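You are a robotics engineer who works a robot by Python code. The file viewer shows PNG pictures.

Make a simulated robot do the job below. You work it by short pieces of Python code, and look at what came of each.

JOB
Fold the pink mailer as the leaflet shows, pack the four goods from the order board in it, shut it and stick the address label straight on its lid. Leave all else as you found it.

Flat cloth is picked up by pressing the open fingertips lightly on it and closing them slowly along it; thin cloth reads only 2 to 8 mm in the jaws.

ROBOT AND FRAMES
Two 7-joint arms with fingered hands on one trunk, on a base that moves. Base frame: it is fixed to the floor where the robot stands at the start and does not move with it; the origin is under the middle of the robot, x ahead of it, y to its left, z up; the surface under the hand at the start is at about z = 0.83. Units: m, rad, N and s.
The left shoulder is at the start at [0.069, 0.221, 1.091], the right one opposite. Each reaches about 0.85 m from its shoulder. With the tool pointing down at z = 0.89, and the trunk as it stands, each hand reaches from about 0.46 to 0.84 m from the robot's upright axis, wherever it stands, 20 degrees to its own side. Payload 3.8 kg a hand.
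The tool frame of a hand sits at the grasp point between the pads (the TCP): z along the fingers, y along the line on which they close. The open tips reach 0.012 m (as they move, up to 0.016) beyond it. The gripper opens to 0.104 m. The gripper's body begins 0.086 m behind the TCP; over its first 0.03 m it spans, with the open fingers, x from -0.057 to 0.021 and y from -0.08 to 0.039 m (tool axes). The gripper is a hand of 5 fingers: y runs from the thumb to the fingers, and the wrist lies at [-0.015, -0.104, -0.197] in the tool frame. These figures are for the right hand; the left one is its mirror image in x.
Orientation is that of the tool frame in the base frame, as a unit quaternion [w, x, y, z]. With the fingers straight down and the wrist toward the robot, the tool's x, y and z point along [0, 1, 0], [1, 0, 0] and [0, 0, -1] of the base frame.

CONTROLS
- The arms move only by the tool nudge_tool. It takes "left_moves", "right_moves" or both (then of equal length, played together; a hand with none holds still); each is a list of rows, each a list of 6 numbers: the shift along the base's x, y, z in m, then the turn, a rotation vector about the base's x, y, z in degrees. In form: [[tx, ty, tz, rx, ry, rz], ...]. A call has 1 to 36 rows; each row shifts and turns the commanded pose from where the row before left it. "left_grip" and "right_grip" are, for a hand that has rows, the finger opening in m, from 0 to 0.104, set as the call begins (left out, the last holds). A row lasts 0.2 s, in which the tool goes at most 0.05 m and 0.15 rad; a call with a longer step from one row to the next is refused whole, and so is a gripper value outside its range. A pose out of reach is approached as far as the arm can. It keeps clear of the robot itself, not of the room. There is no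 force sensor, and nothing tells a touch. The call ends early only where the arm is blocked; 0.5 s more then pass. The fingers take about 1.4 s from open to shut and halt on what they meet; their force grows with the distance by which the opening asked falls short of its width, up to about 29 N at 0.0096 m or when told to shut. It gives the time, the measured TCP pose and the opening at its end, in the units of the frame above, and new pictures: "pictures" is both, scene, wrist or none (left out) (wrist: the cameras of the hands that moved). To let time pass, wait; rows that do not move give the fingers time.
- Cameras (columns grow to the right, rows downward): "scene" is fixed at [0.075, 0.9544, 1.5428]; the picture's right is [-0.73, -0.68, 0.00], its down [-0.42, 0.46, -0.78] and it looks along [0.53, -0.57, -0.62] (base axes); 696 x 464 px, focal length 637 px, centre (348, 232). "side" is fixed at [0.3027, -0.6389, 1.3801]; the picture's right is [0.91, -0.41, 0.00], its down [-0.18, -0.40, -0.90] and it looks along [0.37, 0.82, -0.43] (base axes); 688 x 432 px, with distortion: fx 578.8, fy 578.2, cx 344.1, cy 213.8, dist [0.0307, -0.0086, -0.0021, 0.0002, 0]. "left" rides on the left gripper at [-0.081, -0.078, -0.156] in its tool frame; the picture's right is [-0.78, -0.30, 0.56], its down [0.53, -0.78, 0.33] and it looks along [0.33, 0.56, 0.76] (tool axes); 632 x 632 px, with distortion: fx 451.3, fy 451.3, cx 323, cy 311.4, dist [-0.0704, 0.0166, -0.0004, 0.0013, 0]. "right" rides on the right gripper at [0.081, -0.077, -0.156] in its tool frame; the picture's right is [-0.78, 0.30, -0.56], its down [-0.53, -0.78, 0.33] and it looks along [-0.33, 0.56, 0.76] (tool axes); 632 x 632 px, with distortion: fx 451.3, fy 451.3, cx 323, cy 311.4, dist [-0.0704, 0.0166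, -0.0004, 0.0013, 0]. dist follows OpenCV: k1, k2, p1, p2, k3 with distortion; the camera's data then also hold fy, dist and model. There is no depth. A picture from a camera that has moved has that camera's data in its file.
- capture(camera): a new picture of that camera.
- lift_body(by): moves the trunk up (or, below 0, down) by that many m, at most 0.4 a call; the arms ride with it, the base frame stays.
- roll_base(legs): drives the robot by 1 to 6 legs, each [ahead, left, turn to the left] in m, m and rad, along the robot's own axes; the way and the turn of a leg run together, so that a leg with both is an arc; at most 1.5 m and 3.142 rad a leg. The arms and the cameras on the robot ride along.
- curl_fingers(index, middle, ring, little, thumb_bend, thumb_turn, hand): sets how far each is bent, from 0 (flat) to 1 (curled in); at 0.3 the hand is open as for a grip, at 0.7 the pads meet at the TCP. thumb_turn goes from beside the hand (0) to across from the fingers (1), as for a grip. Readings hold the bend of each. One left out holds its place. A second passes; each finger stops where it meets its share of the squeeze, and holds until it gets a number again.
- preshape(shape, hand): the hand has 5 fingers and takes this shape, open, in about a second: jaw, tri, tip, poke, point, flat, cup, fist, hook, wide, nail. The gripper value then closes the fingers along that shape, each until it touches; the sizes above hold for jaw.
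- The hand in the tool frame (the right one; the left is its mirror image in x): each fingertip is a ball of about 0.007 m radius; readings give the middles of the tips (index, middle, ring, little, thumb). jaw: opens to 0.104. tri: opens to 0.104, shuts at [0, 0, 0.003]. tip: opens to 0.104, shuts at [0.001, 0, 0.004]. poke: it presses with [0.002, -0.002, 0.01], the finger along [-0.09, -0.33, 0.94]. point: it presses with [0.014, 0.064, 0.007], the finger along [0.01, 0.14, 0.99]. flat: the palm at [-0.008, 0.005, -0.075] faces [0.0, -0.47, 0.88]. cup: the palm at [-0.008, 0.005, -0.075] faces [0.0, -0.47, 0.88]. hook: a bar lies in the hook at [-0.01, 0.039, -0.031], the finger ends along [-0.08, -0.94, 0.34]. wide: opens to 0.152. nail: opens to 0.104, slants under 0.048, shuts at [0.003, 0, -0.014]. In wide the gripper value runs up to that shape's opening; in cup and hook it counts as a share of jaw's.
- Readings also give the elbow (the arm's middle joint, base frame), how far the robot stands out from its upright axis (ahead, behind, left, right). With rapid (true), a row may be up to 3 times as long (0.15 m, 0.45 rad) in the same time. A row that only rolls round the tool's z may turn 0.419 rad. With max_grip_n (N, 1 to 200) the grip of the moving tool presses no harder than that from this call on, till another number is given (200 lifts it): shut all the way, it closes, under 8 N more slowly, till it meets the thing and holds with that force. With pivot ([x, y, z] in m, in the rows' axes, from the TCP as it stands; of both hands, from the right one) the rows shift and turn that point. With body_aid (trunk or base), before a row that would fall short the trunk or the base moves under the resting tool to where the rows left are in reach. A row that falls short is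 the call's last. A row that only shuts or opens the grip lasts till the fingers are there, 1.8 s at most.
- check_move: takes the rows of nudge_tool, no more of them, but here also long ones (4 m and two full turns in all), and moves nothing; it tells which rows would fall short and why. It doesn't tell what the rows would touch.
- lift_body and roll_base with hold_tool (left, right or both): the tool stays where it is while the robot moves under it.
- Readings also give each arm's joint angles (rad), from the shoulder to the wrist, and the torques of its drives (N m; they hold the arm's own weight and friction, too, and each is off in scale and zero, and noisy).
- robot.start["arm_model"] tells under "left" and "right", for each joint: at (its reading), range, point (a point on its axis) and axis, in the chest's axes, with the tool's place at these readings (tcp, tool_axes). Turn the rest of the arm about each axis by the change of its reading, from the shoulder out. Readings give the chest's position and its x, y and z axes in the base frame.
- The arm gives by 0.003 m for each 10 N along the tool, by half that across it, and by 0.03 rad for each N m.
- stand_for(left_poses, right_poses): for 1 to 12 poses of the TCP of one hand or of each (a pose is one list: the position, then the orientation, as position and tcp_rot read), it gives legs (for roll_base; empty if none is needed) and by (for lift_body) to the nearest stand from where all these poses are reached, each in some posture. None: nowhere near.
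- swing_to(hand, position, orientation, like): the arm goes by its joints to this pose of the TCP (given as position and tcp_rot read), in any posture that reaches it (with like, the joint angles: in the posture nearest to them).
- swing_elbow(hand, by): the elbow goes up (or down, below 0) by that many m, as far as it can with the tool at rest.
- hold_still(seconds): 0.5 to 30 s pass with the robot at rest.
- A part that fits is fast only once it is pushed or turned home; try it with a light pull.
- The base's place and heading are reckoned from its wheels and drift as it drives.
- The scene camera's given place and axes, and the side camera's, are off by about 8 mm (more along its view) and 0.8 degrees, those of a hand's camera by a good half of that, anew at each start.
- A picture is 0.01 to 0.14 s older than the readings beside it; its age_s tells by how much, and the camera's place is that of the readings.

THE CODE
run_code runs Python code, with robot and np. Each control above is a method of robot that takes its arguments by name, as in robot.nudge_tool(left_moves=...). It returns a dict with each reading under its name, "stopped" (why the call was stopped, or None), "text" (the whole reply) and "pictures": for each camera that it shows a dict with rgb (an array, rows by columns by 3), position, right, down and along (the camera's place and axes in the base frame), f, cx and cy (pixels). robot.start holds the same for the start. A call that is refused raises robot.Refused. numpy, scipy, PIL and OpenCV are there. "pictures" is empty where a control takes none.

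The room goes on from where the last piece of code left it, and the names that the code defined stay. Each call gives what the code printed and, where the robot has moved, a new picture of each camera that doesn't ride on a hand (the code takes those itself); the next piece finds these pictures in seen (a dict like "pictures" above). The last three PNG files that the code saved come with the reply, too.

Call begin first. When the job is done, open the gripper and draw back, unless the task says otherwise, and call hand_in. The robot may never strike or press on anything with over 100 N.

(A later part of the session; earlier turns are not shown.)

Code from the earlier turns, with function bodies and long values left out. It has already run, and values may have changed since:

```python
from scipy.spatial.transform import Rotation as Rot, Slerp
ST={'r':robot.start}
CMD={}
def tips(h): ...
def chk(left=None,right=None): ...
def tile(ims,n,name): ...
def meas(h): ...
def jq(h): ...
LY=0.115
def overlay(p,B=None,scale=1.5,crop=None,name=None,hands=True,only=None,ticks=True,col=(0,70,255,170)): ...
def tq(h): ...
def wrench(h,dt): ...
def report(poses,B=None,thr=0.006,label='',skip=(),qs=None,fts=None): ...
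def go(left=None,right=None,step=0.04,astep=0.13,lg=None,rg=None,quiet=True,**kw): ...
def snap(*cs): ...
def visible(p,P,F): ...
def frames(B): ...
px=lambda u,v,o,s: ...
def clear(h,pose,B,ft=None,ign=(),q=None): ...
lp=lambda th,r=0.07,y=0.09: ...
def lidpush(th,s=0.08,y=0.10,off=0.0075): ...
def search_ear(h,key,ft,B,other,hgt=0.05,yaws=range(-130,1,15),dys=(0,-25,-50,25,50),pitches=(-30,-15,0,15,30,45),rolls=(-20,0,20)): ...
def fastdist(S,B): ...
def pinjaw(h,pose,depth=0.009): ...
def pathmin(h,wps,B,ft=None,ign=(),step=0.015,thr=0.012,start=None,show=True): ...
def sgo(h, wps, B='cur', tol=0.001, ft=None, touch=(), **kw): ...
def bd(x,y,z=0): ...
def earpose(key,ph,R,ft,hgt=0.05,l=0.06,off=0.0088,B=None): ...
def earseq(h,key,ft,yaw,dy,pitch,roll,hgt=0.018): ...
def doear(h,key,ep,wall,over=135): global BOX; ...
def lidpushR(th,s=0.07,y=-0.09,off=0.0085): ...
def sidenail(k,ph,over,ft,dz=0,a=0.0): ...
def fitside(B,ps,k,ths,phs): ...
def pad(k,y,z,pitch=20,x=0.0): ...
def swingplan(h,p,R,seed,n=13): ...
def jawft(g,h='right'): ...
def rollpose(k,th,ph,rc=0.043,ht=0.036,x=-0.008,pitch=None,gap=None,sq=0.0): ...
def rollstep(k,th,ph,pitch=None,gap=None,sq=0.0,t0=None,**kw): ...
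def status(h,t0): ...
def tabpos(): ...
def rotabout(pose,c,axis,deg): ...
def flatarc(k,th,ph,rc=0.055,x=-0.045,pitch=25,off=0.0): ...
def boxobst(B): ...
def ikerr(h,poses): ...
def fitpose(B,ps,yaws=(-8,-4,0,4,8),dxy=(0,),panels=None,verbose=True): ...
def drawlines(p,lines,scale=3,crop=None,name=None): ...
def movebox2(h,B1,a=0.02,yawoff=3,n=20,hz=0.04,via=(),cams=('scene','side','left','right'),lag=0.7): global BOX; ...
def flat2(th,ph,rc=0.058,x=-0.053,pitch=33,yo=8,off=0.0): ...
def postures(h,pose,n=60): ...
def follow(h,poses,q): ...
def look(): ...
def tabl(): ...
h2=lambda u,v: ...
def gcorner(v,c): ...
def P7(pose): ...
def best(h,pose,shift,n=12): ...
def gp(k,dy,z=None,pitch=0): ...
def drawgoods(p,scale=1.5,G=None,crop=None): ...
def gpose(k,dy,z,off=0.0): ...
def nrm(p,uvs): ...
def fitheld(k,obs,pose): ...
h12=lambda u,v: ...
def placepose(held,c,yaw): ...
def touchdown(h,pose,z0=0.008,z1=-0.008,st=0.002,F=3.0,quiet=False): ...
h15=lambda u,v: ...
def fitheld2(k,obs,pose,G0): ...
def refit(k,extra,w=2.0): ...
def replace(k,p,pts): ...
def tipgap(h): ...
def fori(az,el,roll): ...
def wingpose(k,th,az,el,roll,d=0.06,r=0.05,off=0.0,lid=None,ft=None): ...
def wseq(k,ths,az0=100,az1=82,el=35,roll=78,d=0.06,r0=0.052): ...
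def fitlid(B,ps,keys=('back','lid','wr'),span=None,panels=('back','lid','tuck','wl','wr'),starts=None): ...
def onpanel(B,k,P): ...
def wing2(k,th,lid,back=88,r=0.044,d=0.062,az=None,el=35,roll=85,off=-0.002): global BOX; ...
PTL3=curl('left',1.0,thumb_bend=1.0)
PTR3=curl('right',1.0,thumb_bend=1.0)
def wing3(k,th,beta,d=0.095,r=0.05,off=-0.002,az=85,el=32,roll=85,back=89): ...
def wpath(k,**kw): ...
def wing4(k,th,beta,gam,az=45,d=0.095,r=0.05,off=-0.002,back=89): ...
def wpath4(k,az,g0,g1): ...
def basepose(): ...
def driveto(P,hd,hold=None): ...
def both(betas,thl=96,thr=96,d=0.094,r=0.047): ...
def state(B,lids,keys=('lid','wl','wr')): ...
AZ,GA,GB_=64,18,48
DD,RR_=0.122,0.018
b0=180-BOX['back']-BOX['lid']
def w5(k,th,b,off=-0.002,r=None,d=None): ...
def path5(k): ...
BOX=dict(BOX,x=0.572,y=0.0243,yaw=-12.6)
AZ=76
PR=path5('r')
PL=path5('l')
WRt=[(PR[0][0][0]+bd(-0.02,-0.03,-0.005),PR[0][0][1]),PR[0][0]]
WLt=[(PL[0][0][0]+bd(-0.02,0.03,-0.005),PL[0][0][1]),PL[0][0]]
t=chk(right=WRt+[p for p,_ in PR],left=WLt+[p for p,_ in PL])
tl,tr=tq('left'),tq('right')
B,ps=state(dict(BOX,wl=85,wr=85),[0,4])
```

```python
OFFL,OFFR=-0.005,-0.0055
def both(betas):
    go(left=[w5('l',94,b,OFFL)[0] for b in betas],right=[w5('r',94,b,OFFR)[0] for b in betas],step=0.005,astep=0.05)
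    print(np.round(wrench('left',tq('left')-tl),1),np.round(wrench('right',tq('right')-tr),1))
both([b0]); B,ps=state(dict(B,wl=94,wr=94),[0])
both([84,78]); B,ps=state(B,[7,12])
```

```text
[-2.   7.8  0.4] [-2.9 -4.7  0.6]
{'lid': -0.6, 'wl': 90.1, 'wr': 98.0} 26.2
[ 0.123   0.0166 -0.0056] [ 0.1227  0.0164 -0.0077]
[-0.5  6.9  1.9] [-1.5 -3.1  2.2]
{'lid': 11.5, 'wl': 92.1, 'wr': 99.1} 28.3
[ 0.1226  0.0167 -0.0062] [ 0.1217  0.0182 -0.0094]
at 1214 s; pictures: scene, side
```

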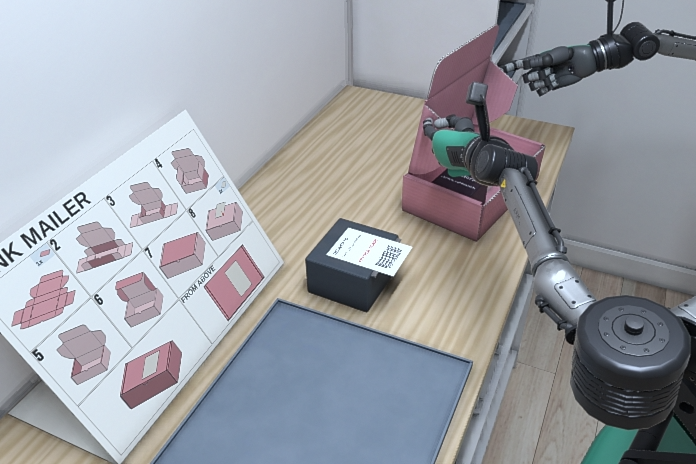

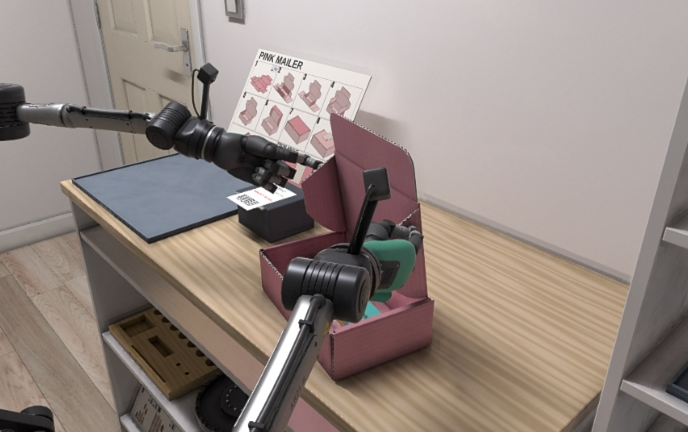

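```python
OFFL,OFFR=-0.0058,-0.005
both([72,66]); B,ps=state(B,[19,24])
both([61,56]); B,ps=state(B,[29,34])
tile([overlay(p,B,1.0) for p in ps[:2]],2,'a.png')
```

```text
[-1.6  6.5  3.2] [-6.  -3.9  2.8]
{'lid': 20.7, 'wl': 100.3, 'wr': 98.5} 28.6
[ 0.1199  0.0206 -0.0087] [ 0.1214  0.0233 -0.0099]
[-0.8  2.8  2.6] [-7.  -3.   3.4]
{'lid': 14.4, 'wl': 99.1, 'wr': 93.8} 30.3
[ 0.1097  0.0552 -0.0116] [ 0.1086  0.0583 -0.0091]
at 1216 s; pictures: scene, side, a.png
```

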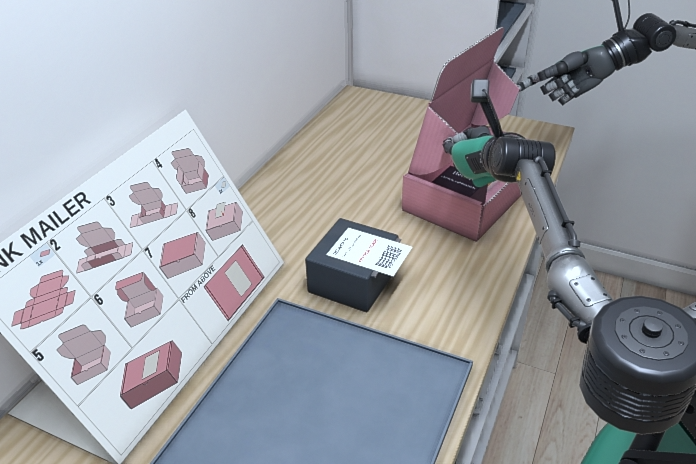

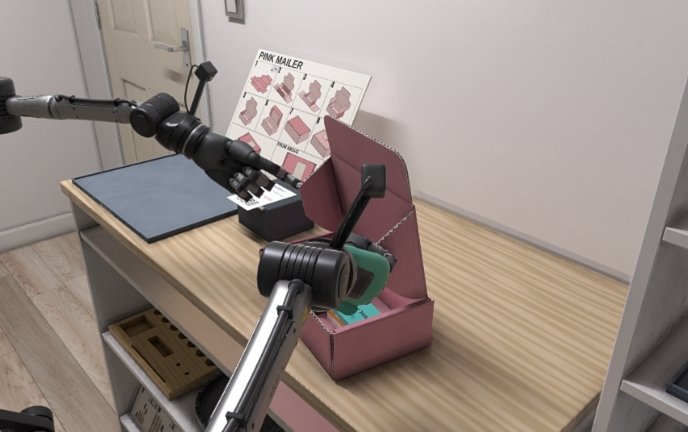

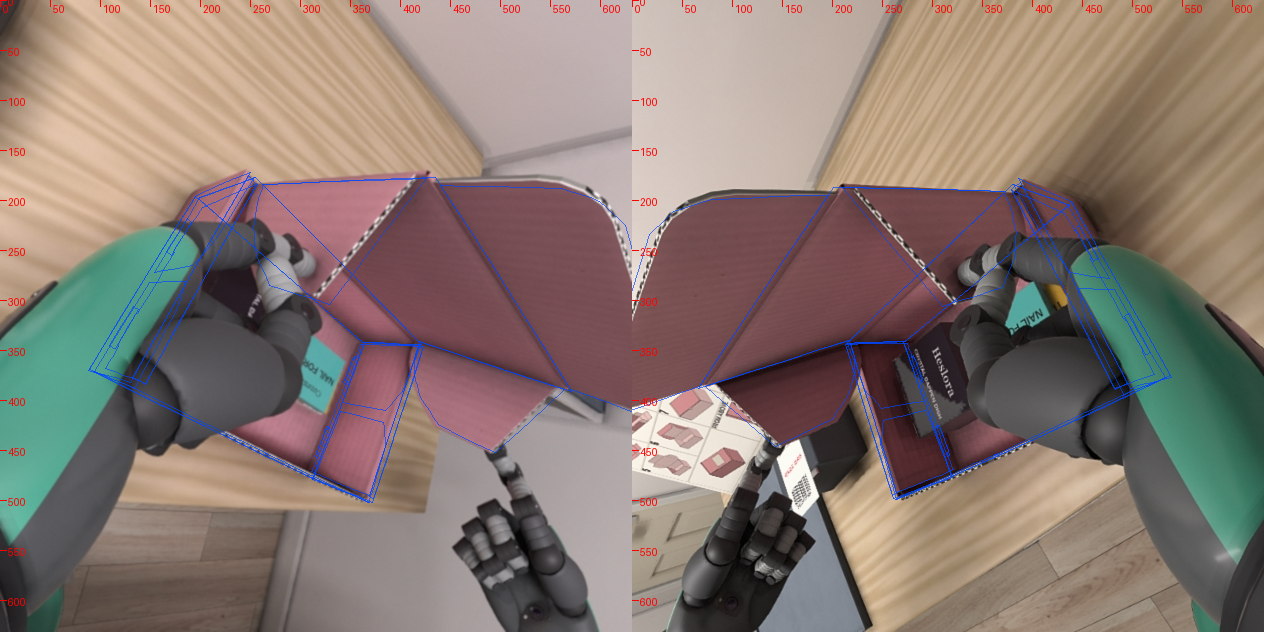

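```python
go(left=[wing4('l',th,80,25,AZ,d=0.11,r=0.055)[0] for th in(85,72,62)]+[wing4('l',60,80,25,AZ,d=0.11,r=0.055,off=0.015)[0]],right=[wing4('r',th,80,25,AZ,d=0.11,r=0.055)[0] for th in(85,72,62)]+[wing4('r',60,80,25,AZ,d=0.11,r=0.055,off=0.015)[0]],step=0.006)
ps=snap('left','right','scene','side'); B=fitlid(dict(BOX,wl=70,wr=70),ps,keys=('lid','wl','wr'),starts=[{'lid':4},{'lid':9}]); BOX=B; Bq=fitpose(B,ps[2:],yaws=(0,))
tile([overlay(p,B,1.0) for p in ps[:2]],2,'a.png')
def corner(k,beta,ins,gam,az=100,el=15,d=0.115,off=0.0,th=94):
    sg=1 if k=='l' else -1; B=dict(BOX,lid=180-BOX['back']-beta,wl=th,wr=th); ft=PTL3 if k=='l' else PTR3
    P=frames(B)['lid'].P(sg*(LY-ins),d,-0.0092-off); R=Rot.from_rotvec(-np.radians(gam)*bd(0,1,0)).as_matrix()@fori(-sg*az,el,-sg*90)
    return (P-R@ft[0],R),B
for az,el in[(95,15),(100,15),(100,30)]:
  for beta,gam in[(84,6),(60,25),(40,38)]:
    pr_,B=corner('r',beta,0.02,gam,az,el); pl_,_=corner('l',beta,0.02,gam,az,el)
    report({'right':pr_,'left':pl_},B,fts={'right':PTR3,'left':PTL3},thr=0.012,label=str((az,el,beta)))
    print('    thumb',onpanel(B,'wr',pr_[0]+pr_[1]@PTR3[4]))
```

```text
{'lid': 6.6, 'wl': 70.4, 'wr': 72.9} 29.4
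pose 0.5740 0.0265 -13.23 [np.float64(40.8)]
(95, 15, 84) R/lid:index 2,indextip 2 | R/wr:index 2,thumbtip 9 | L/lid:index 3,indextip 2 | L/wl:index 3,thumbtip 8 | L-R 176 (indextip,indextip)
    thumb [ 0.1265  0.0145 -0.016 ]
(95, 15, 60) R/lid:index 2,indextip 2 | R/wr:index 3,thumbtip 9 | L/lid:index 3,indextip 2 | L/wl:index 4,thumbtip 8 | L-R 176 (indextip,indextip)
    thumb [ 0.1287  0.0134 -0.0159]
(95, 15, 40) R/lid:index 3,indextip 2 | R/wr:index 3,thumbtip 9 | L/lid:index 3,indextip 2,thumbtip 12 | L/wl:index 4,thumbtip 8 | L-R 176 (indextip,indextip)
    thumb [ 0.1314  0.0115 -0.0158]
(100, 15, 84) R/lid:index 3,indextip 2 | R/wr:index 4,thumbtip 11 | L/lid:index 3,indextip 2 | L/wl:index 5,thumbtip 10 | L-R 176 (indextip,indextip)
    thumb [ 0.1265  0.0112 -0.0178]
(100, 15, 60) R/lid:index 3,indextip 2 | R/wr:index 4,thumbtip 11 | L/lid:index 3,indextip 2 | L/wl:index 6,thumbtip 10 | L-R 176 (indextip,indextip)
    thumb [ 0.1284  0.0101 -0.0177]
(100, 15, 40) R/lid:index 3,indextip 2 | R/wr:index 5,thumbtip 11 | L/lid:index 4,indextip 2,thumbtip 12 | L/wl:index 6,thumbtip 10 | L/label:wrist 12 | L-R 176 (indextip,indextip)
    thumb [ 0.1308  0.0083 -0.0176]
(100, 30, 84) R/lid:index 3,indextip 2,thumbtip 11 | R/wr:index 4,thumbtip 7 | L/lid:index 3,indextip 2,thumbtip 11 | L/wl:index 5,thumbtip 6 | L-R 176 (indextip,indextip)
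    thumb [ 0.1346  0.0122 -0.0138]
(100, 30, 60) R/lid:index 3,indextip 2,thumbtip 10 | R/wr:index 5,thumbtip 7 | L/lid:index 3,indextip 2,thumbtip 9 | L/wl:index 6,thumb 12,thumbtip 6 | L-R 176 (indextip,indextip)
    thumb [ 0.1365  0.0104 -0.0137]
(100, 30, 40) R/lid:index 3,indextip 2,thumbtip 8 | R/wr:index 6,thumbtip 6 | L/lid:index 4,indextip 2,thumbtip 8 | L/wl:index 7,thumb 12,thumbtip 6 | L-R 176 (indextip,indextip)
    thumb [ 0.1388  0.0076 -0.0135]
at 1219 s; pictures: scene, side, a.png
```

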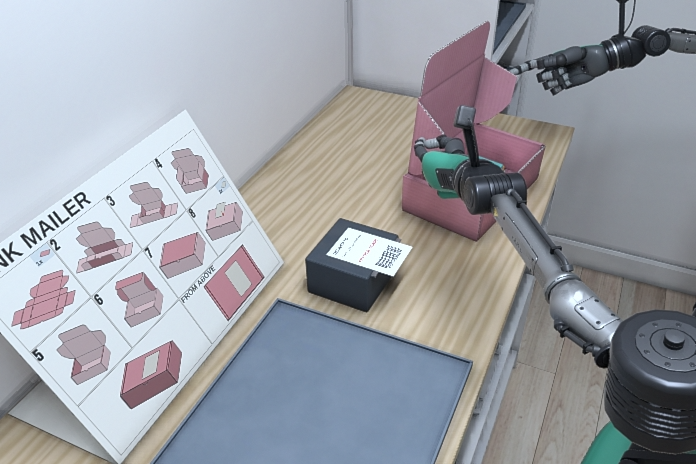

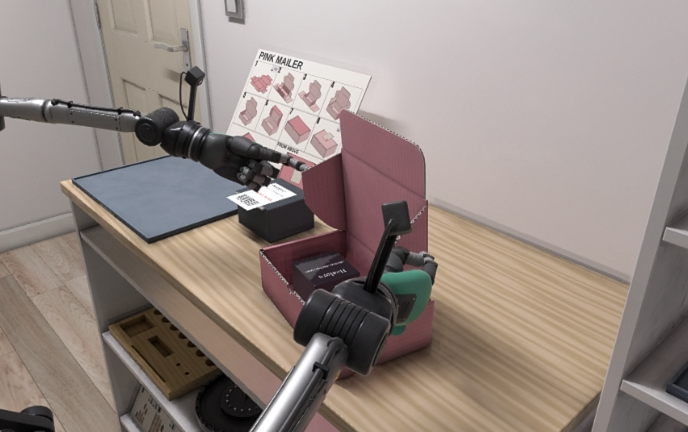

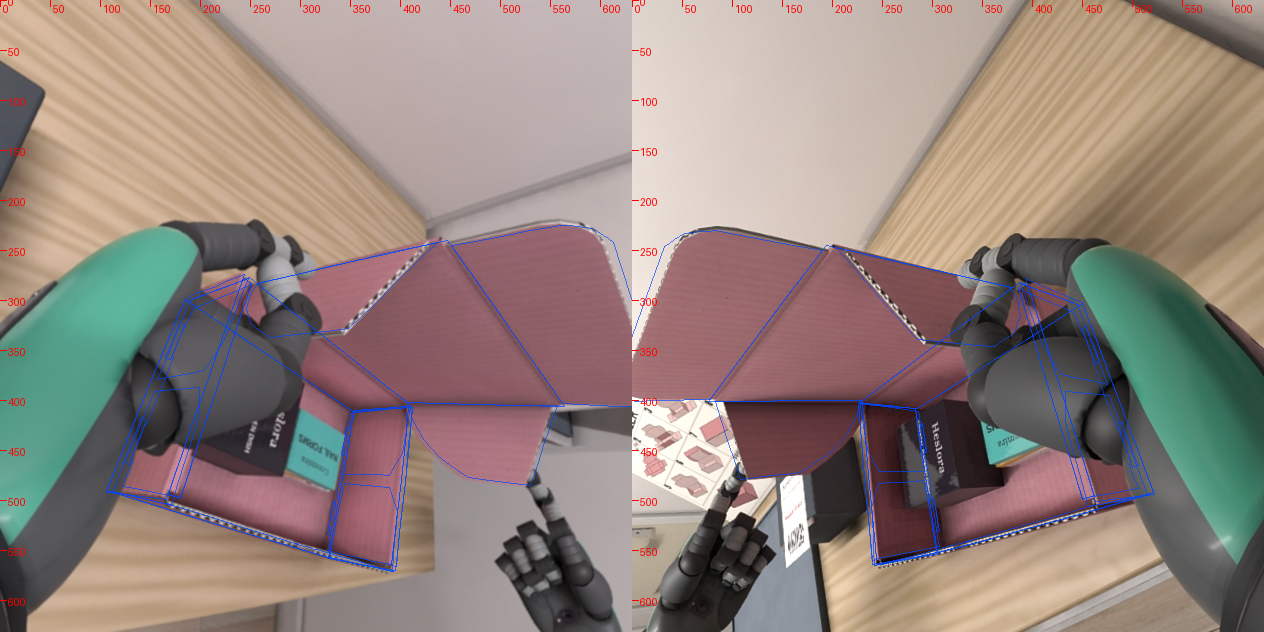

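```python
print(BOX)
print(PTL3,PTR3)
print(meas('left'),meas('right'),jq('left'),jq('right'))
ps=snap('left','right','scene','side')
tile([overlay(p,BOX,1.2) for p in ps[:2]],2,'a.png')
tile([overlay(p,BOX,1.3) for p in ps[2:]],2,'b.png')
```

```text
{'x': 0.572, 'y': 0.0243, 'z': np.float64(0.8351981920631967), 'yaw': -12.6, 'front': 87.79545454545455, 'back': 89.5, 'efl': 90, 'efr': 90, 'ebl': 90, 'ebr': 90, 'sl': 89, 'sr': 88, 'pl': 90, 'pr': 90, 'il': 90, 'ir': 90, 'lid': 6.61346837425136, 'wl': 70.42442265673725, 'wr': 72.91909731650719, 'tuck': 1.7954545454545454}
[[-0.0136  0.0628 -0.0002]
 [ 0.0098 -0.0072 -0.0572]
 [ 0.025  -0.0095 -0.0635]
 [ 0.0373 -0.0104 -0.0668]
 [-0.0175  0.0352 -0.0343]] [[ 0.0145  0.0633  0.0003]
 [-0.0097 -0.0069 -0.0572]
 [-0.0246 -0.0103 -0.0622]
 [-0.0372 -0.0101 -0.0677]
 [ 0.0172  0.0356 -0.0342]]
(array([0.5701, 0.1752, 1.0297]), array([[-0.4142,  0.9102,  0.002 ],
       [ 0.0945,  0.0452, -0.9945],
       [-0.9053, -0.4117, -0.1047]])) (array([ 0.5047, -0.1127,  1.0282]), array([[ 0.4122,  0.8073,  0.4224],
       [-0.0908, -0.4249,  0.9007],
       [ 0.9066, -0.4096, -0.1019]])) [ 1.293  1.389 -1.243  2.112  1.435 -0.286  1.871] [ 0.768  1.265 -0.648  2.054  1.569 -0.445  1.613]
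at 1219 s; pictures: a.png, b.png
```

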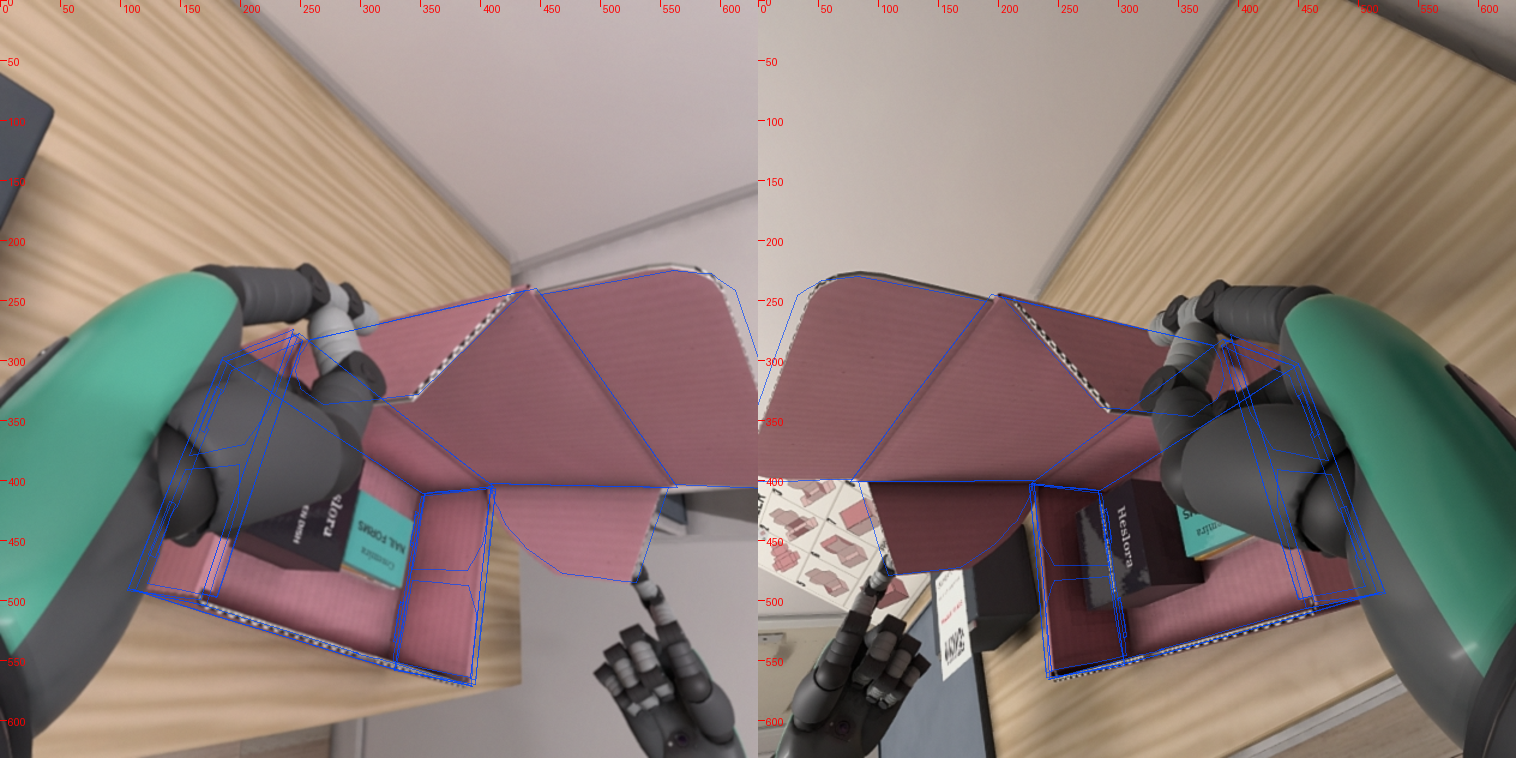

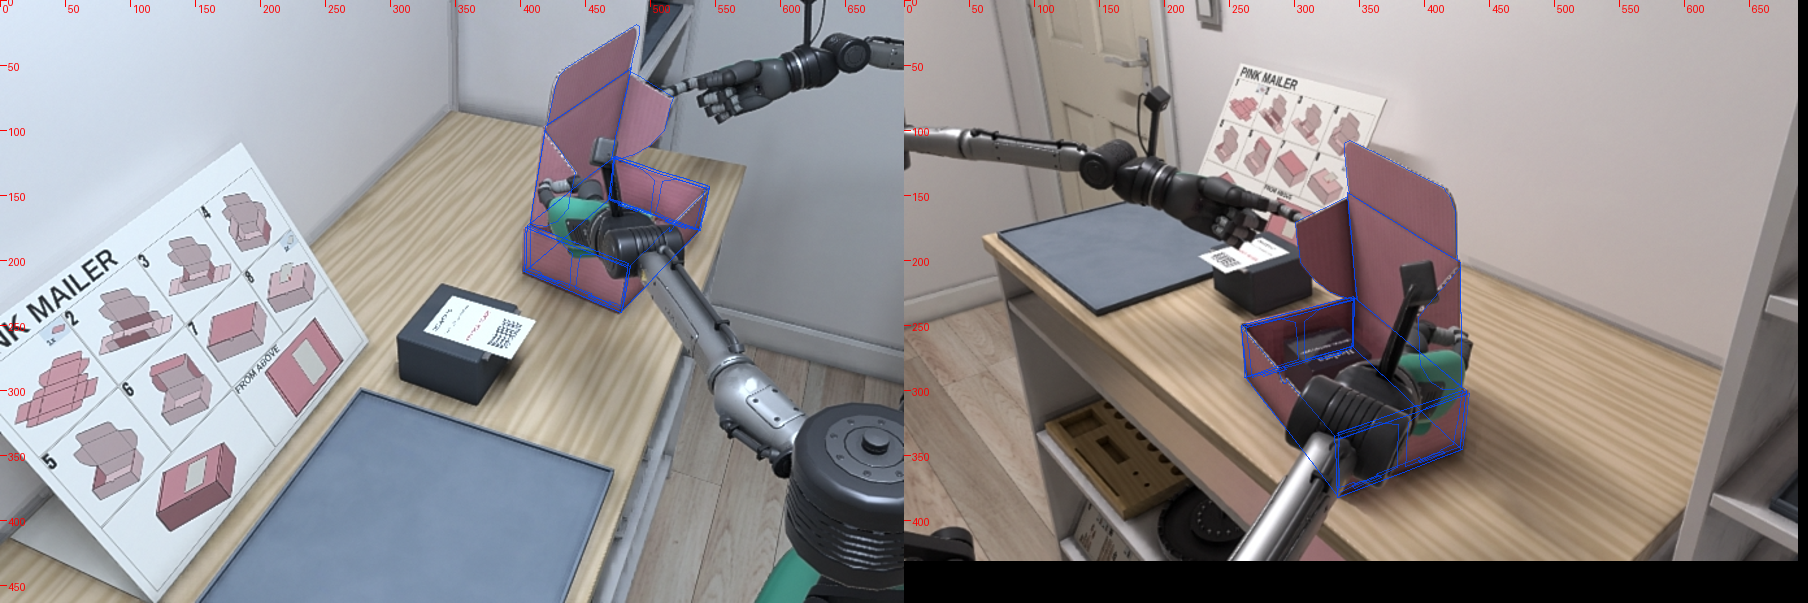

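```python
fts={'left':PTL3,'right':PTR3}
for ins,az in((0.028,92),(0.03,95),(0.026,88)):
  print('ins',ins,'az',az); qs={'left':jq('left'),'right':jq('right')}
  for beta,gam in((84,6),(72,16),(60,25),(50,32),(40,38),(32,44)):
    L,B=corner('l',beta,ins,gam,az=az); Rr,_=corner('r',beta,ins,gam,az=az)
    tl=L[0]+PTL3@L[1].T; tr=Rr[0]+PTR3@Rr[1].T
    report({'left':L,'right':Rr},B,fts=fts,thr=0.003,label='b%d'%beta,qs=qs)
    print('    thumb on wing',onpanel(B,'wl',tl[4]),onpanel(B,'wr',tr[4]),qs['left'],qs['right'])
```

```text
ins 0.028 az 92
b84 L/lid:index 0,indextip 2 | L/wl:index 0,thumbtip -1 | R/lid:index -1,indextip 2 | R/wr:index -1,thumbtip -0 | L-R 160 (indextip,indextip)
    thumb on wing [ 0.1276  0.0169 -0.0061] [ 0.1265  0.0169 -0.0068] [ 1.0031  0.9755 -0.9     1.7235  2.1204 -0.385   0.3901] [ 0.8159  0.7995 -0.5811  1.6614  1.8905 -0.6113  0.4465]
b72 L/lid:index 0,indextip 2 | L/wl:index 0,thumbtip -1 | R/lid:index -1,indextip 2 | R/wr:index -1,thumbtip -0 | L-R 160 (indextip,indextip)
    thumb on wing [ 0.1285  0.0164 -0.006 ] [ 0.1275  0.0165 -0.0067] [ 0.7637  0.943  -0.7055  1.7882  2.2252 -0.3411  0.0439] [ 0.6439  0.7687 -0.4648  1.7275  1.978  -0.5535  0.1507]
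b60 L/lid:index 1,indextip 2 | L/wl:index 1,thumbtip -1 | R/lid:index -1,indextip 2 | R/wr:index -1,thumbtip -0 | L-R 160 (indextip,indextip)
    thumb on wing [ 0.1299  0.0157 -0.006 ] [ 0.1288  0.0158 -0.0067] [ 0.5357  0.84   -0.5003  1.8138  2.2902 -0.3827 -0.2813] [ 0.4877  0.6844 -0.3402  1.7543  2.0639 -0.571  -0.1598]
b50 L/lid:index 1,indextip 2 | L/wl:index 1,thumbtip -1 | R/lid:index -0,indextip 2 | R/wr:index -0,thumbtip -0 | L-R 160 (indextip,indextip)
    thumb on wing [ 0.1312  0.0149 -0.0059] [ 0.1301  0.0151 -0.0066] [ 0.3953  0.7226 -0.3658  1.8062  2.3135 -0.4645 -0.5191] [ 0.3871  0.5877 -0.2487  1.7464  2.1197 -0.6331 -0.4054]
b40 L/lid:index 1,indextip 2 | L/wl:index 1,thumbtip -1 | R/lid:index 0,indextip 2 | R/wr:index 0,thumbtip -0 | L-R 160 (indextip,indextip)
    thumb on wing [ 0.1328  0.0137 -0.0058] [ 0.1318  0.0139 -0.0066] [ 0.305   0.6119 -0.2759  1.7786  2.3292 -0.5617 -0.7185] [ 0.3184  0.4966 -0.1812  1.7191  2.1636 -0.7136 -0.6151]
b32 L/lid:index 2,indextip 2 | L/wl:index 2,thumbtip -1 | L/table:wrist 3 | R/lid:index 0,indextip 2 | R/wr:index 0,thumbtip -0 | L-R 160 (indextip,indextip)
    thumb on wing [ 0.1336  0.0131 -0.0058] [ 0.1326  0.0133 -0.0065] [ 0.2628  0.5097 -0.215   1.7218  2.3448 -0.6723 -0.9   ] [ 0.2891  0.4113 -0.1323  1.6617  2.2018 -0.8091 -0.8073]
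ins 0.03 az 95
b84 L/lid:index 2,indextip 2 | L/wl:index 2,thumbtip -2 | R/lid:index 0,indextip 2 | R/wr:index 0,thumbtip -1 | L-R 156 (indextip,indextip)
    thumb on wing [ 0.1276  0.0152 -0.0053] [ 0.1265  0.0152 -0.006 ] [ 0.9988  0.945  -0.8666  1.6712  2.1797 -0.4734  0.3065] [ 0.8328  0.7667 -0.5611  1.6059  1.9363 -0.6952  0.3751]
b72 L/lid:index 2,indextip 2 | L/wl:index 2,thumbtip -2 | R/lid:index 1,indextip 2 | R/wr:index 1,thumbtip -1 | L-R 156 (indextip,indextip)
    thumb on wing [ 0.1284  0.0147 -0.0053] [ 0.1274  0.0148 -0.006 ] [ 0.7906  0.9286 -0.7062  1.7428  2.2673 -0.4226 -0.0049] [ 0.6714  0.7464 -0.4551  1.6797  2.0061 -0.6377  0.1071]
b60 L/lid:index 2,indextip 2 | L/wl:index 2,thumbtip -2 | R/lid:index 1,indextip 2 | R/wr:index 1,thumbtip -1 | L-R 156 (indextip,indextip)
    thumb on wing [ 0.1297  0.014  -0.0052] [ 0.1287  0.0141 -0.0059] [ 0.587   0.8559 -0.534   1.7768  2.3334 -0.4422 -0.3087] [ 0.5257  0.6821 -0.3461  1.7141  2.077  -0.6424 -0.1739]
b50 L/lid:index 2,indextip 2 | L/wl:index 3,thumbtip -2 | R/lid:index 1,indextip 2 | R/wr:index 1,thumbtip -1 | L-R 156 (indextip,indextip)
    thumb on wing [ 0.1309  0.0132 -0.0051] [ 0.1299  0.0133 -0.0059] [ 0.451   0.763  -0.4119  1.7758  2.3607 -0.5034 -0.5365] [ 0.4279  0.6037 -0.2639  1.7136  2.1267 -0.6883 -0.403 ]
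b40 L/lid:index 3,indextip 2 | L/wl:thumbtip -2 | R/lid:index 2,indextip 2 | R/wr:index 2,thumbtip -1 | L-R 156 (indextip,indextip)
    thumb on wing [ 0.1325  0.012  -0.0051] [ 0.1314  0.0122 -0.0058] [ 0.3566  0.6694 -0.3254  1.7553  2.3761 -0.5833 -0.7287] [ 0.3576  0.5257 -0.2013  1.6933  2.1665 -0.7538 -0.6033]
b32 L/lid:indextip 2 | L/wl:thumbtip -2 | R/lid:index 2,indextip 2 | R/wr:index 2,thumbtip -1 | L-R 156 (indextip,indextip)
    thumb on wing [ 0.1332  0.0114 -0.005 ] [ 0.1322  0.0117 -0.0057] [ 0.3078  0.5763 -0.2654  1.7055  2.3874 -0.6801 -0.9044] [ 0.3243  0.4482 -0.155   1.6429  2.2008 -0.8366 -0.7904]
ins 0.026 az 88
b84 L/lid:index -1,indextip 2 | L/wl:index -1,thumbtip -1 | R/lid:index -3,indextip 2 | R/wr:index -3,thumbtip -0 | L-R 164 (indextip,indextip)
    thumb on wing [ 0.1276  0.0191 -0.0063] [ 0.1265  0.0192 -0.007 ] [ 1.06    1.0242 -1.0052  1.7883  2.0151 -0.2507  0.5462] [ 0.8112  0.848  -0.6289  1.7304  1.8052 -0.4936  0.5719]
b72 L/lid:index -1,indextip 2 | L/wl:index -1,thumbtip -1 | R/lid:index -2,indextip 2 | R/wr:index -2,thumbtip -0 | L-R 164 (indextip,indextip)
    thumb on wing [ 0.1286  0.0186 -0.0063] [ 0.1275  0.0188 -0.007 ] [ 0.7446  0.964  -0.7249  1.8445  2.1383 -0.2257  0.1437] [ 0.6203  0.8045 -0.4952  1.7876  1.9289 -0.4314  0.2252]
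b60 L/lid:index -1,indextip 2 | L/wl:index -1,thumbtip -1 | R/lid:index -2,indextip 2 | R/wr:index -2,thumbtip -0 | L-R 164 (indextip,indextip)
    thumb on wing [ 0.13    0.0179 -0.0062] [ 0.129   0.0181 -0.0069] [ 0.469   0.8059 -0.4548  1.8601  2.193  -0.3091 -0.2147] [ 0.4423  0.6836 -0.3381  1.8039  2.0369 -0.4743 -0.1351]
b50 L/lid:index -1,indextip 2 | L/wl:index -1,thumbtip -1 | R/lid:index -2,indextip 2 | R/wr:index -2,thumbtip -0 | L-R 164 (indextip,indextip)
    thumb on wing [ 0.1315  0.0171 -0.0062] [ 0.1304  0.0173 -0.0069] [ 0.325   0.6473 -0.3021  1.843   2.2142 -0.425  -0.4737] [ 0.336   0.5574 -0.2298  1.7874  2.1014 -0.5628 -0.4066]
b40 L/lid:index -0,indextip 2 | L/wl:index -0,thumbtip -1 | R/lid:index -1,indextip 2 | R/wr:index -1,thumbtip -0 | L-R 164 (indextip,indextip)
    thumb on wing [ 0.1333  0.0159 -0.0061] [ 0.1323  0.0162 -0.0068] [ 0.2418  0.5136 -0.2077  1.8068  2.2379 -0.5467 -0.69  ] [ 0.2696  0.4475 -0.1551  1.7509  2.1513 -0.6648 -0.63  ]
b32 L/lid:index 0,indextip 2 | L/wl:index 0,thumbtip -1 | L/table:wrist -7 | R/lid:index -1,indextip 2 | R/sr:ring 1 | R/pr:ring 1 | R/wr:index -1,thumbtip -0 | L-R 164 (indextip,indextip)
    thumb on wing [ 0.1342  0.0152 -0.006 ] [ 0.1332  0.0155 -0.0067] [ 0.2094  0.4014 -0.1453  1.7411  2.2661 -0.6746 -0.8843] [ 0.2456  0.3526 -0.1023  1.6846  2.1957 -0.7774 -0.8291]
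at 1219 s; pictures: none, as the robot has not moved
```

```python
AZC=93
L0,_=corner('l',84,-0.035,6,az=AZC,off=0.008); R0,_=corner('r',84,-0.035,6,az=AZC,off=0.008)
La=(CMD['left'][0]+0.03*bd(0,1,0),CMD['left'][1]); Ra=(CMD['right'][0]-0.03*bd(0,1,0),CMD['right'][1])
pathmin('left',[La,L0],BOX,PTL3); pathmin('right',[Ra,R0],BOX,PTR3)
print(chk(left=[La,L0],right=[Ra,R0]))
```

```text
left 8 steps; {}
right 8 steps; {}
every row is in reach
left fingertips at the last pose, as now bent (base frame): [[0.678, 0.209, 1.03], [0.606, 0.267, 1.016], [0.604, 0.277, 1.002], [0.605, 0.284, 0.991], [0.648, 0.239, 1.039]]
right fingertips at the last pose, as now bent (base frame): [[0.706, -0.091, 1.03], [0.647, -0.162, 1.014], [0.647, -0.171, 1.001], [0.649, -0.178, 0.991], [0.683, -0.127, 1.039]]
at 1219 s; pictures: scene, side
```

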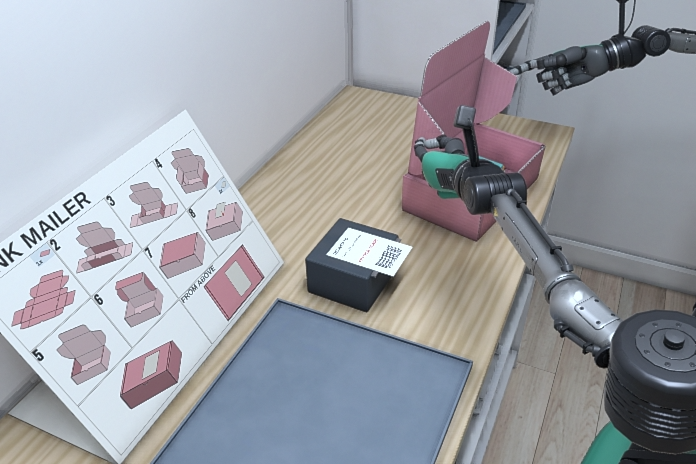

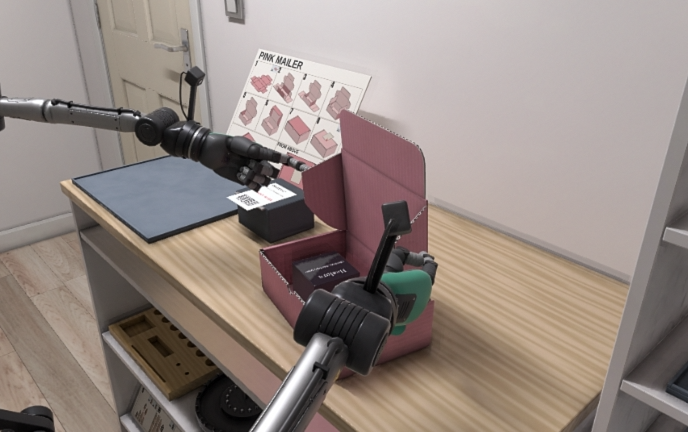

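```python
go(left=[La,L0],right=[Ra,R0],step=0.025,astep=0.08)
L1,_=corner('l',84,0.012,6,az=AZC,off=0.005); R1,_=corner('r',84,0.012,6,az=AZC,off=0.005)
go(left=[L1],right=[R1],step=0.012)
B,ps=state(BOX,[4,8])
for h,k in(('left','wl'),('right','wr')): print(h,'index on lid',onpanel(B,'lid',tips(h)[0]),'thumb on wing',onpanel(B,k,tips(h)[4]))
print(jq('left'),jq('right'))
tile([overlay(p,B,1.2) for p in ps[:2]],2,'a.png')
```

```text
{'lid': 6.4, 'wl': 71.7, 'wr': 73.6} 27.9
[ 0.1155 -0.0182  0.0068] [ 0.1158 -0.0163  0.0047]
left index on lid [ 0.1028  0.1155 -0.0151] thumb on wing [ 0.1281  0.0176 -0.0168]
right index on lid [-0.1059  0.1158 -0.0143] thumb on wing [ 0.128   0.0174 -0.0198]
[ 1.066  1.014 -0.96   1.679  2.307 -0.424  0.236] [ 0.82   0.785 -0.532  1.607  1.93  -0.693  0.394]
at 1223 s; pictures: scene, side, a.png
```

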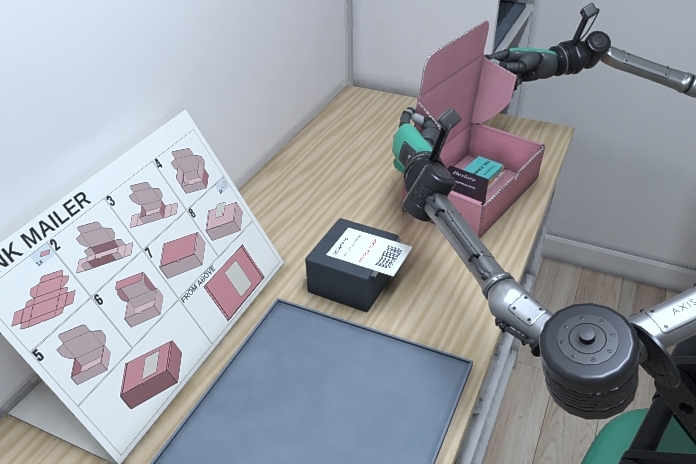

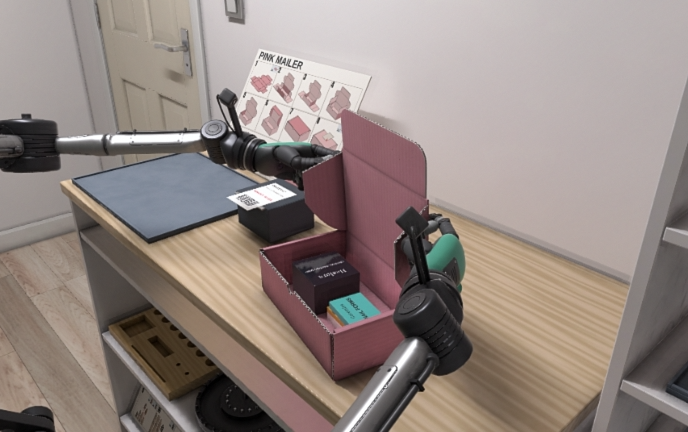

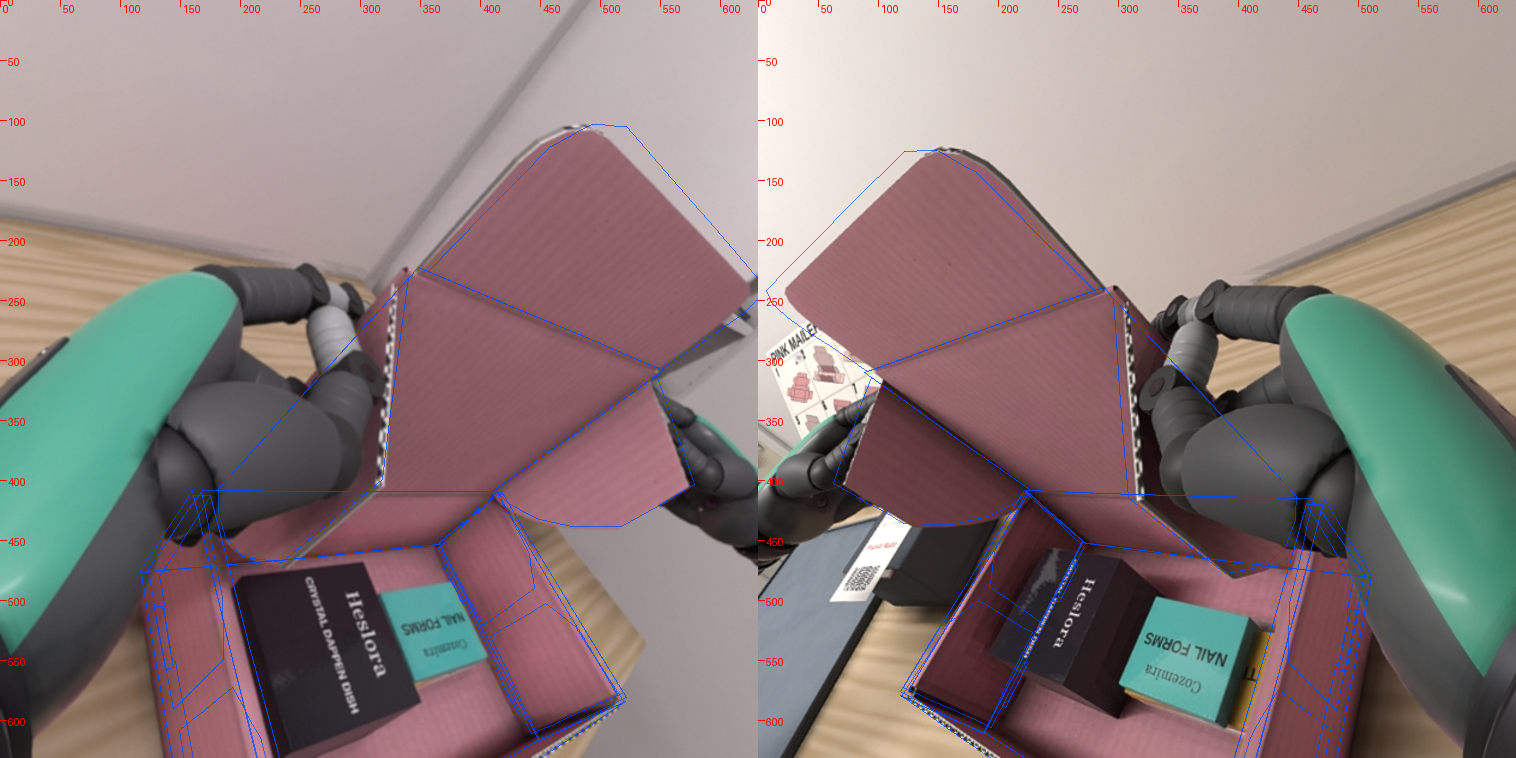

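```python
def cst(B,lids,keys=('lid','wl','wr'),name='a.png',**st):
    ps=snap('left','right','scene','side'); B=fitlid(B,ps,keys=keys,starts=[dict(st,lid=l) for l in lids])
    for h,k in(('left','wl'),('right','wr')): print(h,'index on lid',onpanel(B,'lid',tips(h)[0]),'thumb on wing',onpanel(B,k,tips(h)[4]),'tip tool',np.round(ST['r'][h+'_fingertips'][0],4),np.round(ST['r'][h+'_fingertips'][4],4))
    tile([overlay(p,B,1.2) for p in ps[:2]],2,name); return B,ps
L1,_=corner('l',84,0.025,6,az=AZC,off=0.0); R1,_=corner('r',84,0.027,6,az=AZC,off=0.0)
go(left=[L1],right=[R1],step=0.005)
B,ps=cst(dict(BOX,wl=85,wr=85),[5,8])
```

```text
{'lid': 8.5, 'wl': 83.9, 'wr': 90.0} 27.3
left index on lid [ 0.0914  0.1156 -0.0164] thumb on wing [ 0.1284  0.0098 -0.0159] tip tool [-0.0144  0.0659 -0.0016] [-0.0157  0.0389 -0.0424]
right index on lid [-0.0903  0.1144 -0.0149] thumb on wing [ 0.1264  0.0151 -0.0106] tip tool [ 0.0137  0.0629 -0.0006] [ 0.0155  0.0306 -0.0358]
at 1225 s; pictures: scene, side, a.png
```

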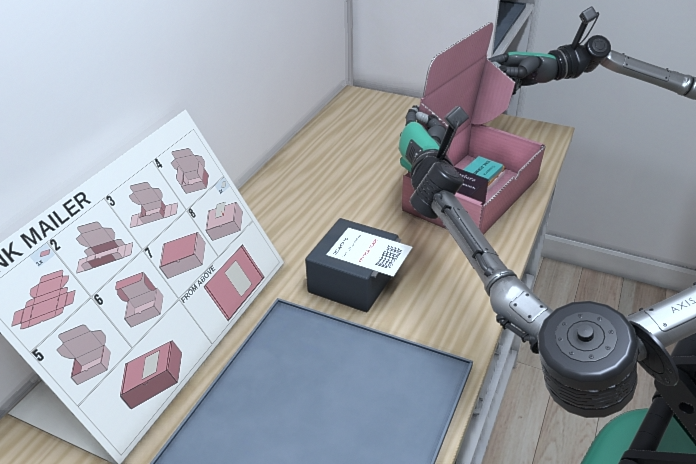

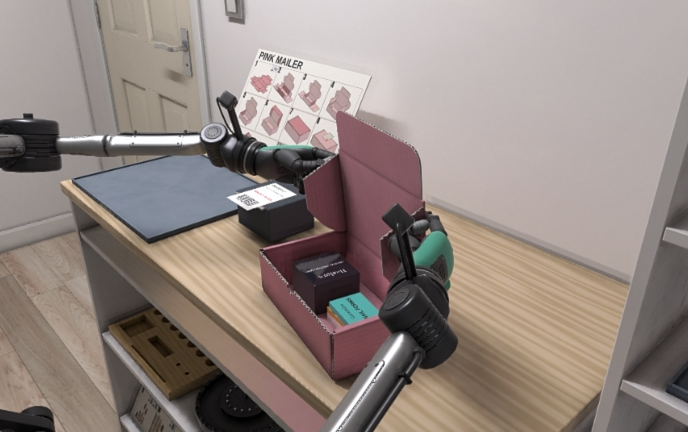

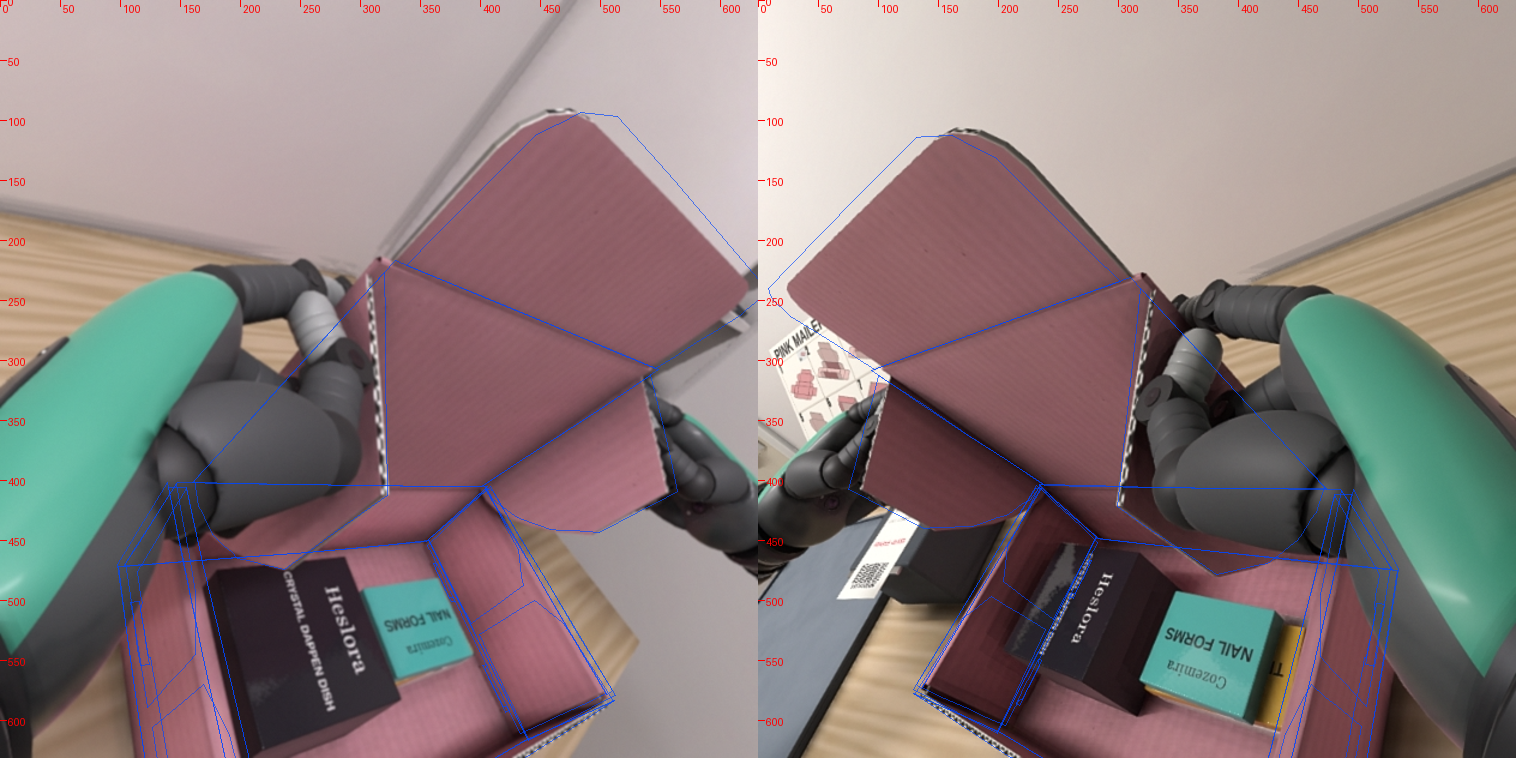

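```python
L1,_=corner('l',84,0.030,6,az=AZC,off=0.002); R1,_=corner('r',84,0.0295,6,az=AZC,off=0.002)
go(left=[L1],right=[R1],step=0.004)
B,ps=cst(dict(BOX,wl=92,wr=94),[6,9])
```

```text
{'lid': 8.1, 'wl': 96.6, 'wr': 94.0} 25.9
left index on lid [ 0.0872  0.1157 -0.0149] thumb on wing [ 0.1286  0.0184 -0.0094] tip tool [-0.014   0.0626 -0.0002] [-0.0168  0.0261 -0.0353]
right index on lid [-0.088   0.1147 -0.0135] thumb on wing [ 0.127   0.0201 -0.0087] tip tool [ 0.0137  0.0629 -0.0006] [ 0.0161  0.0265 -0.0348]
at 1227 s; pictures: scene, side, a.png
```

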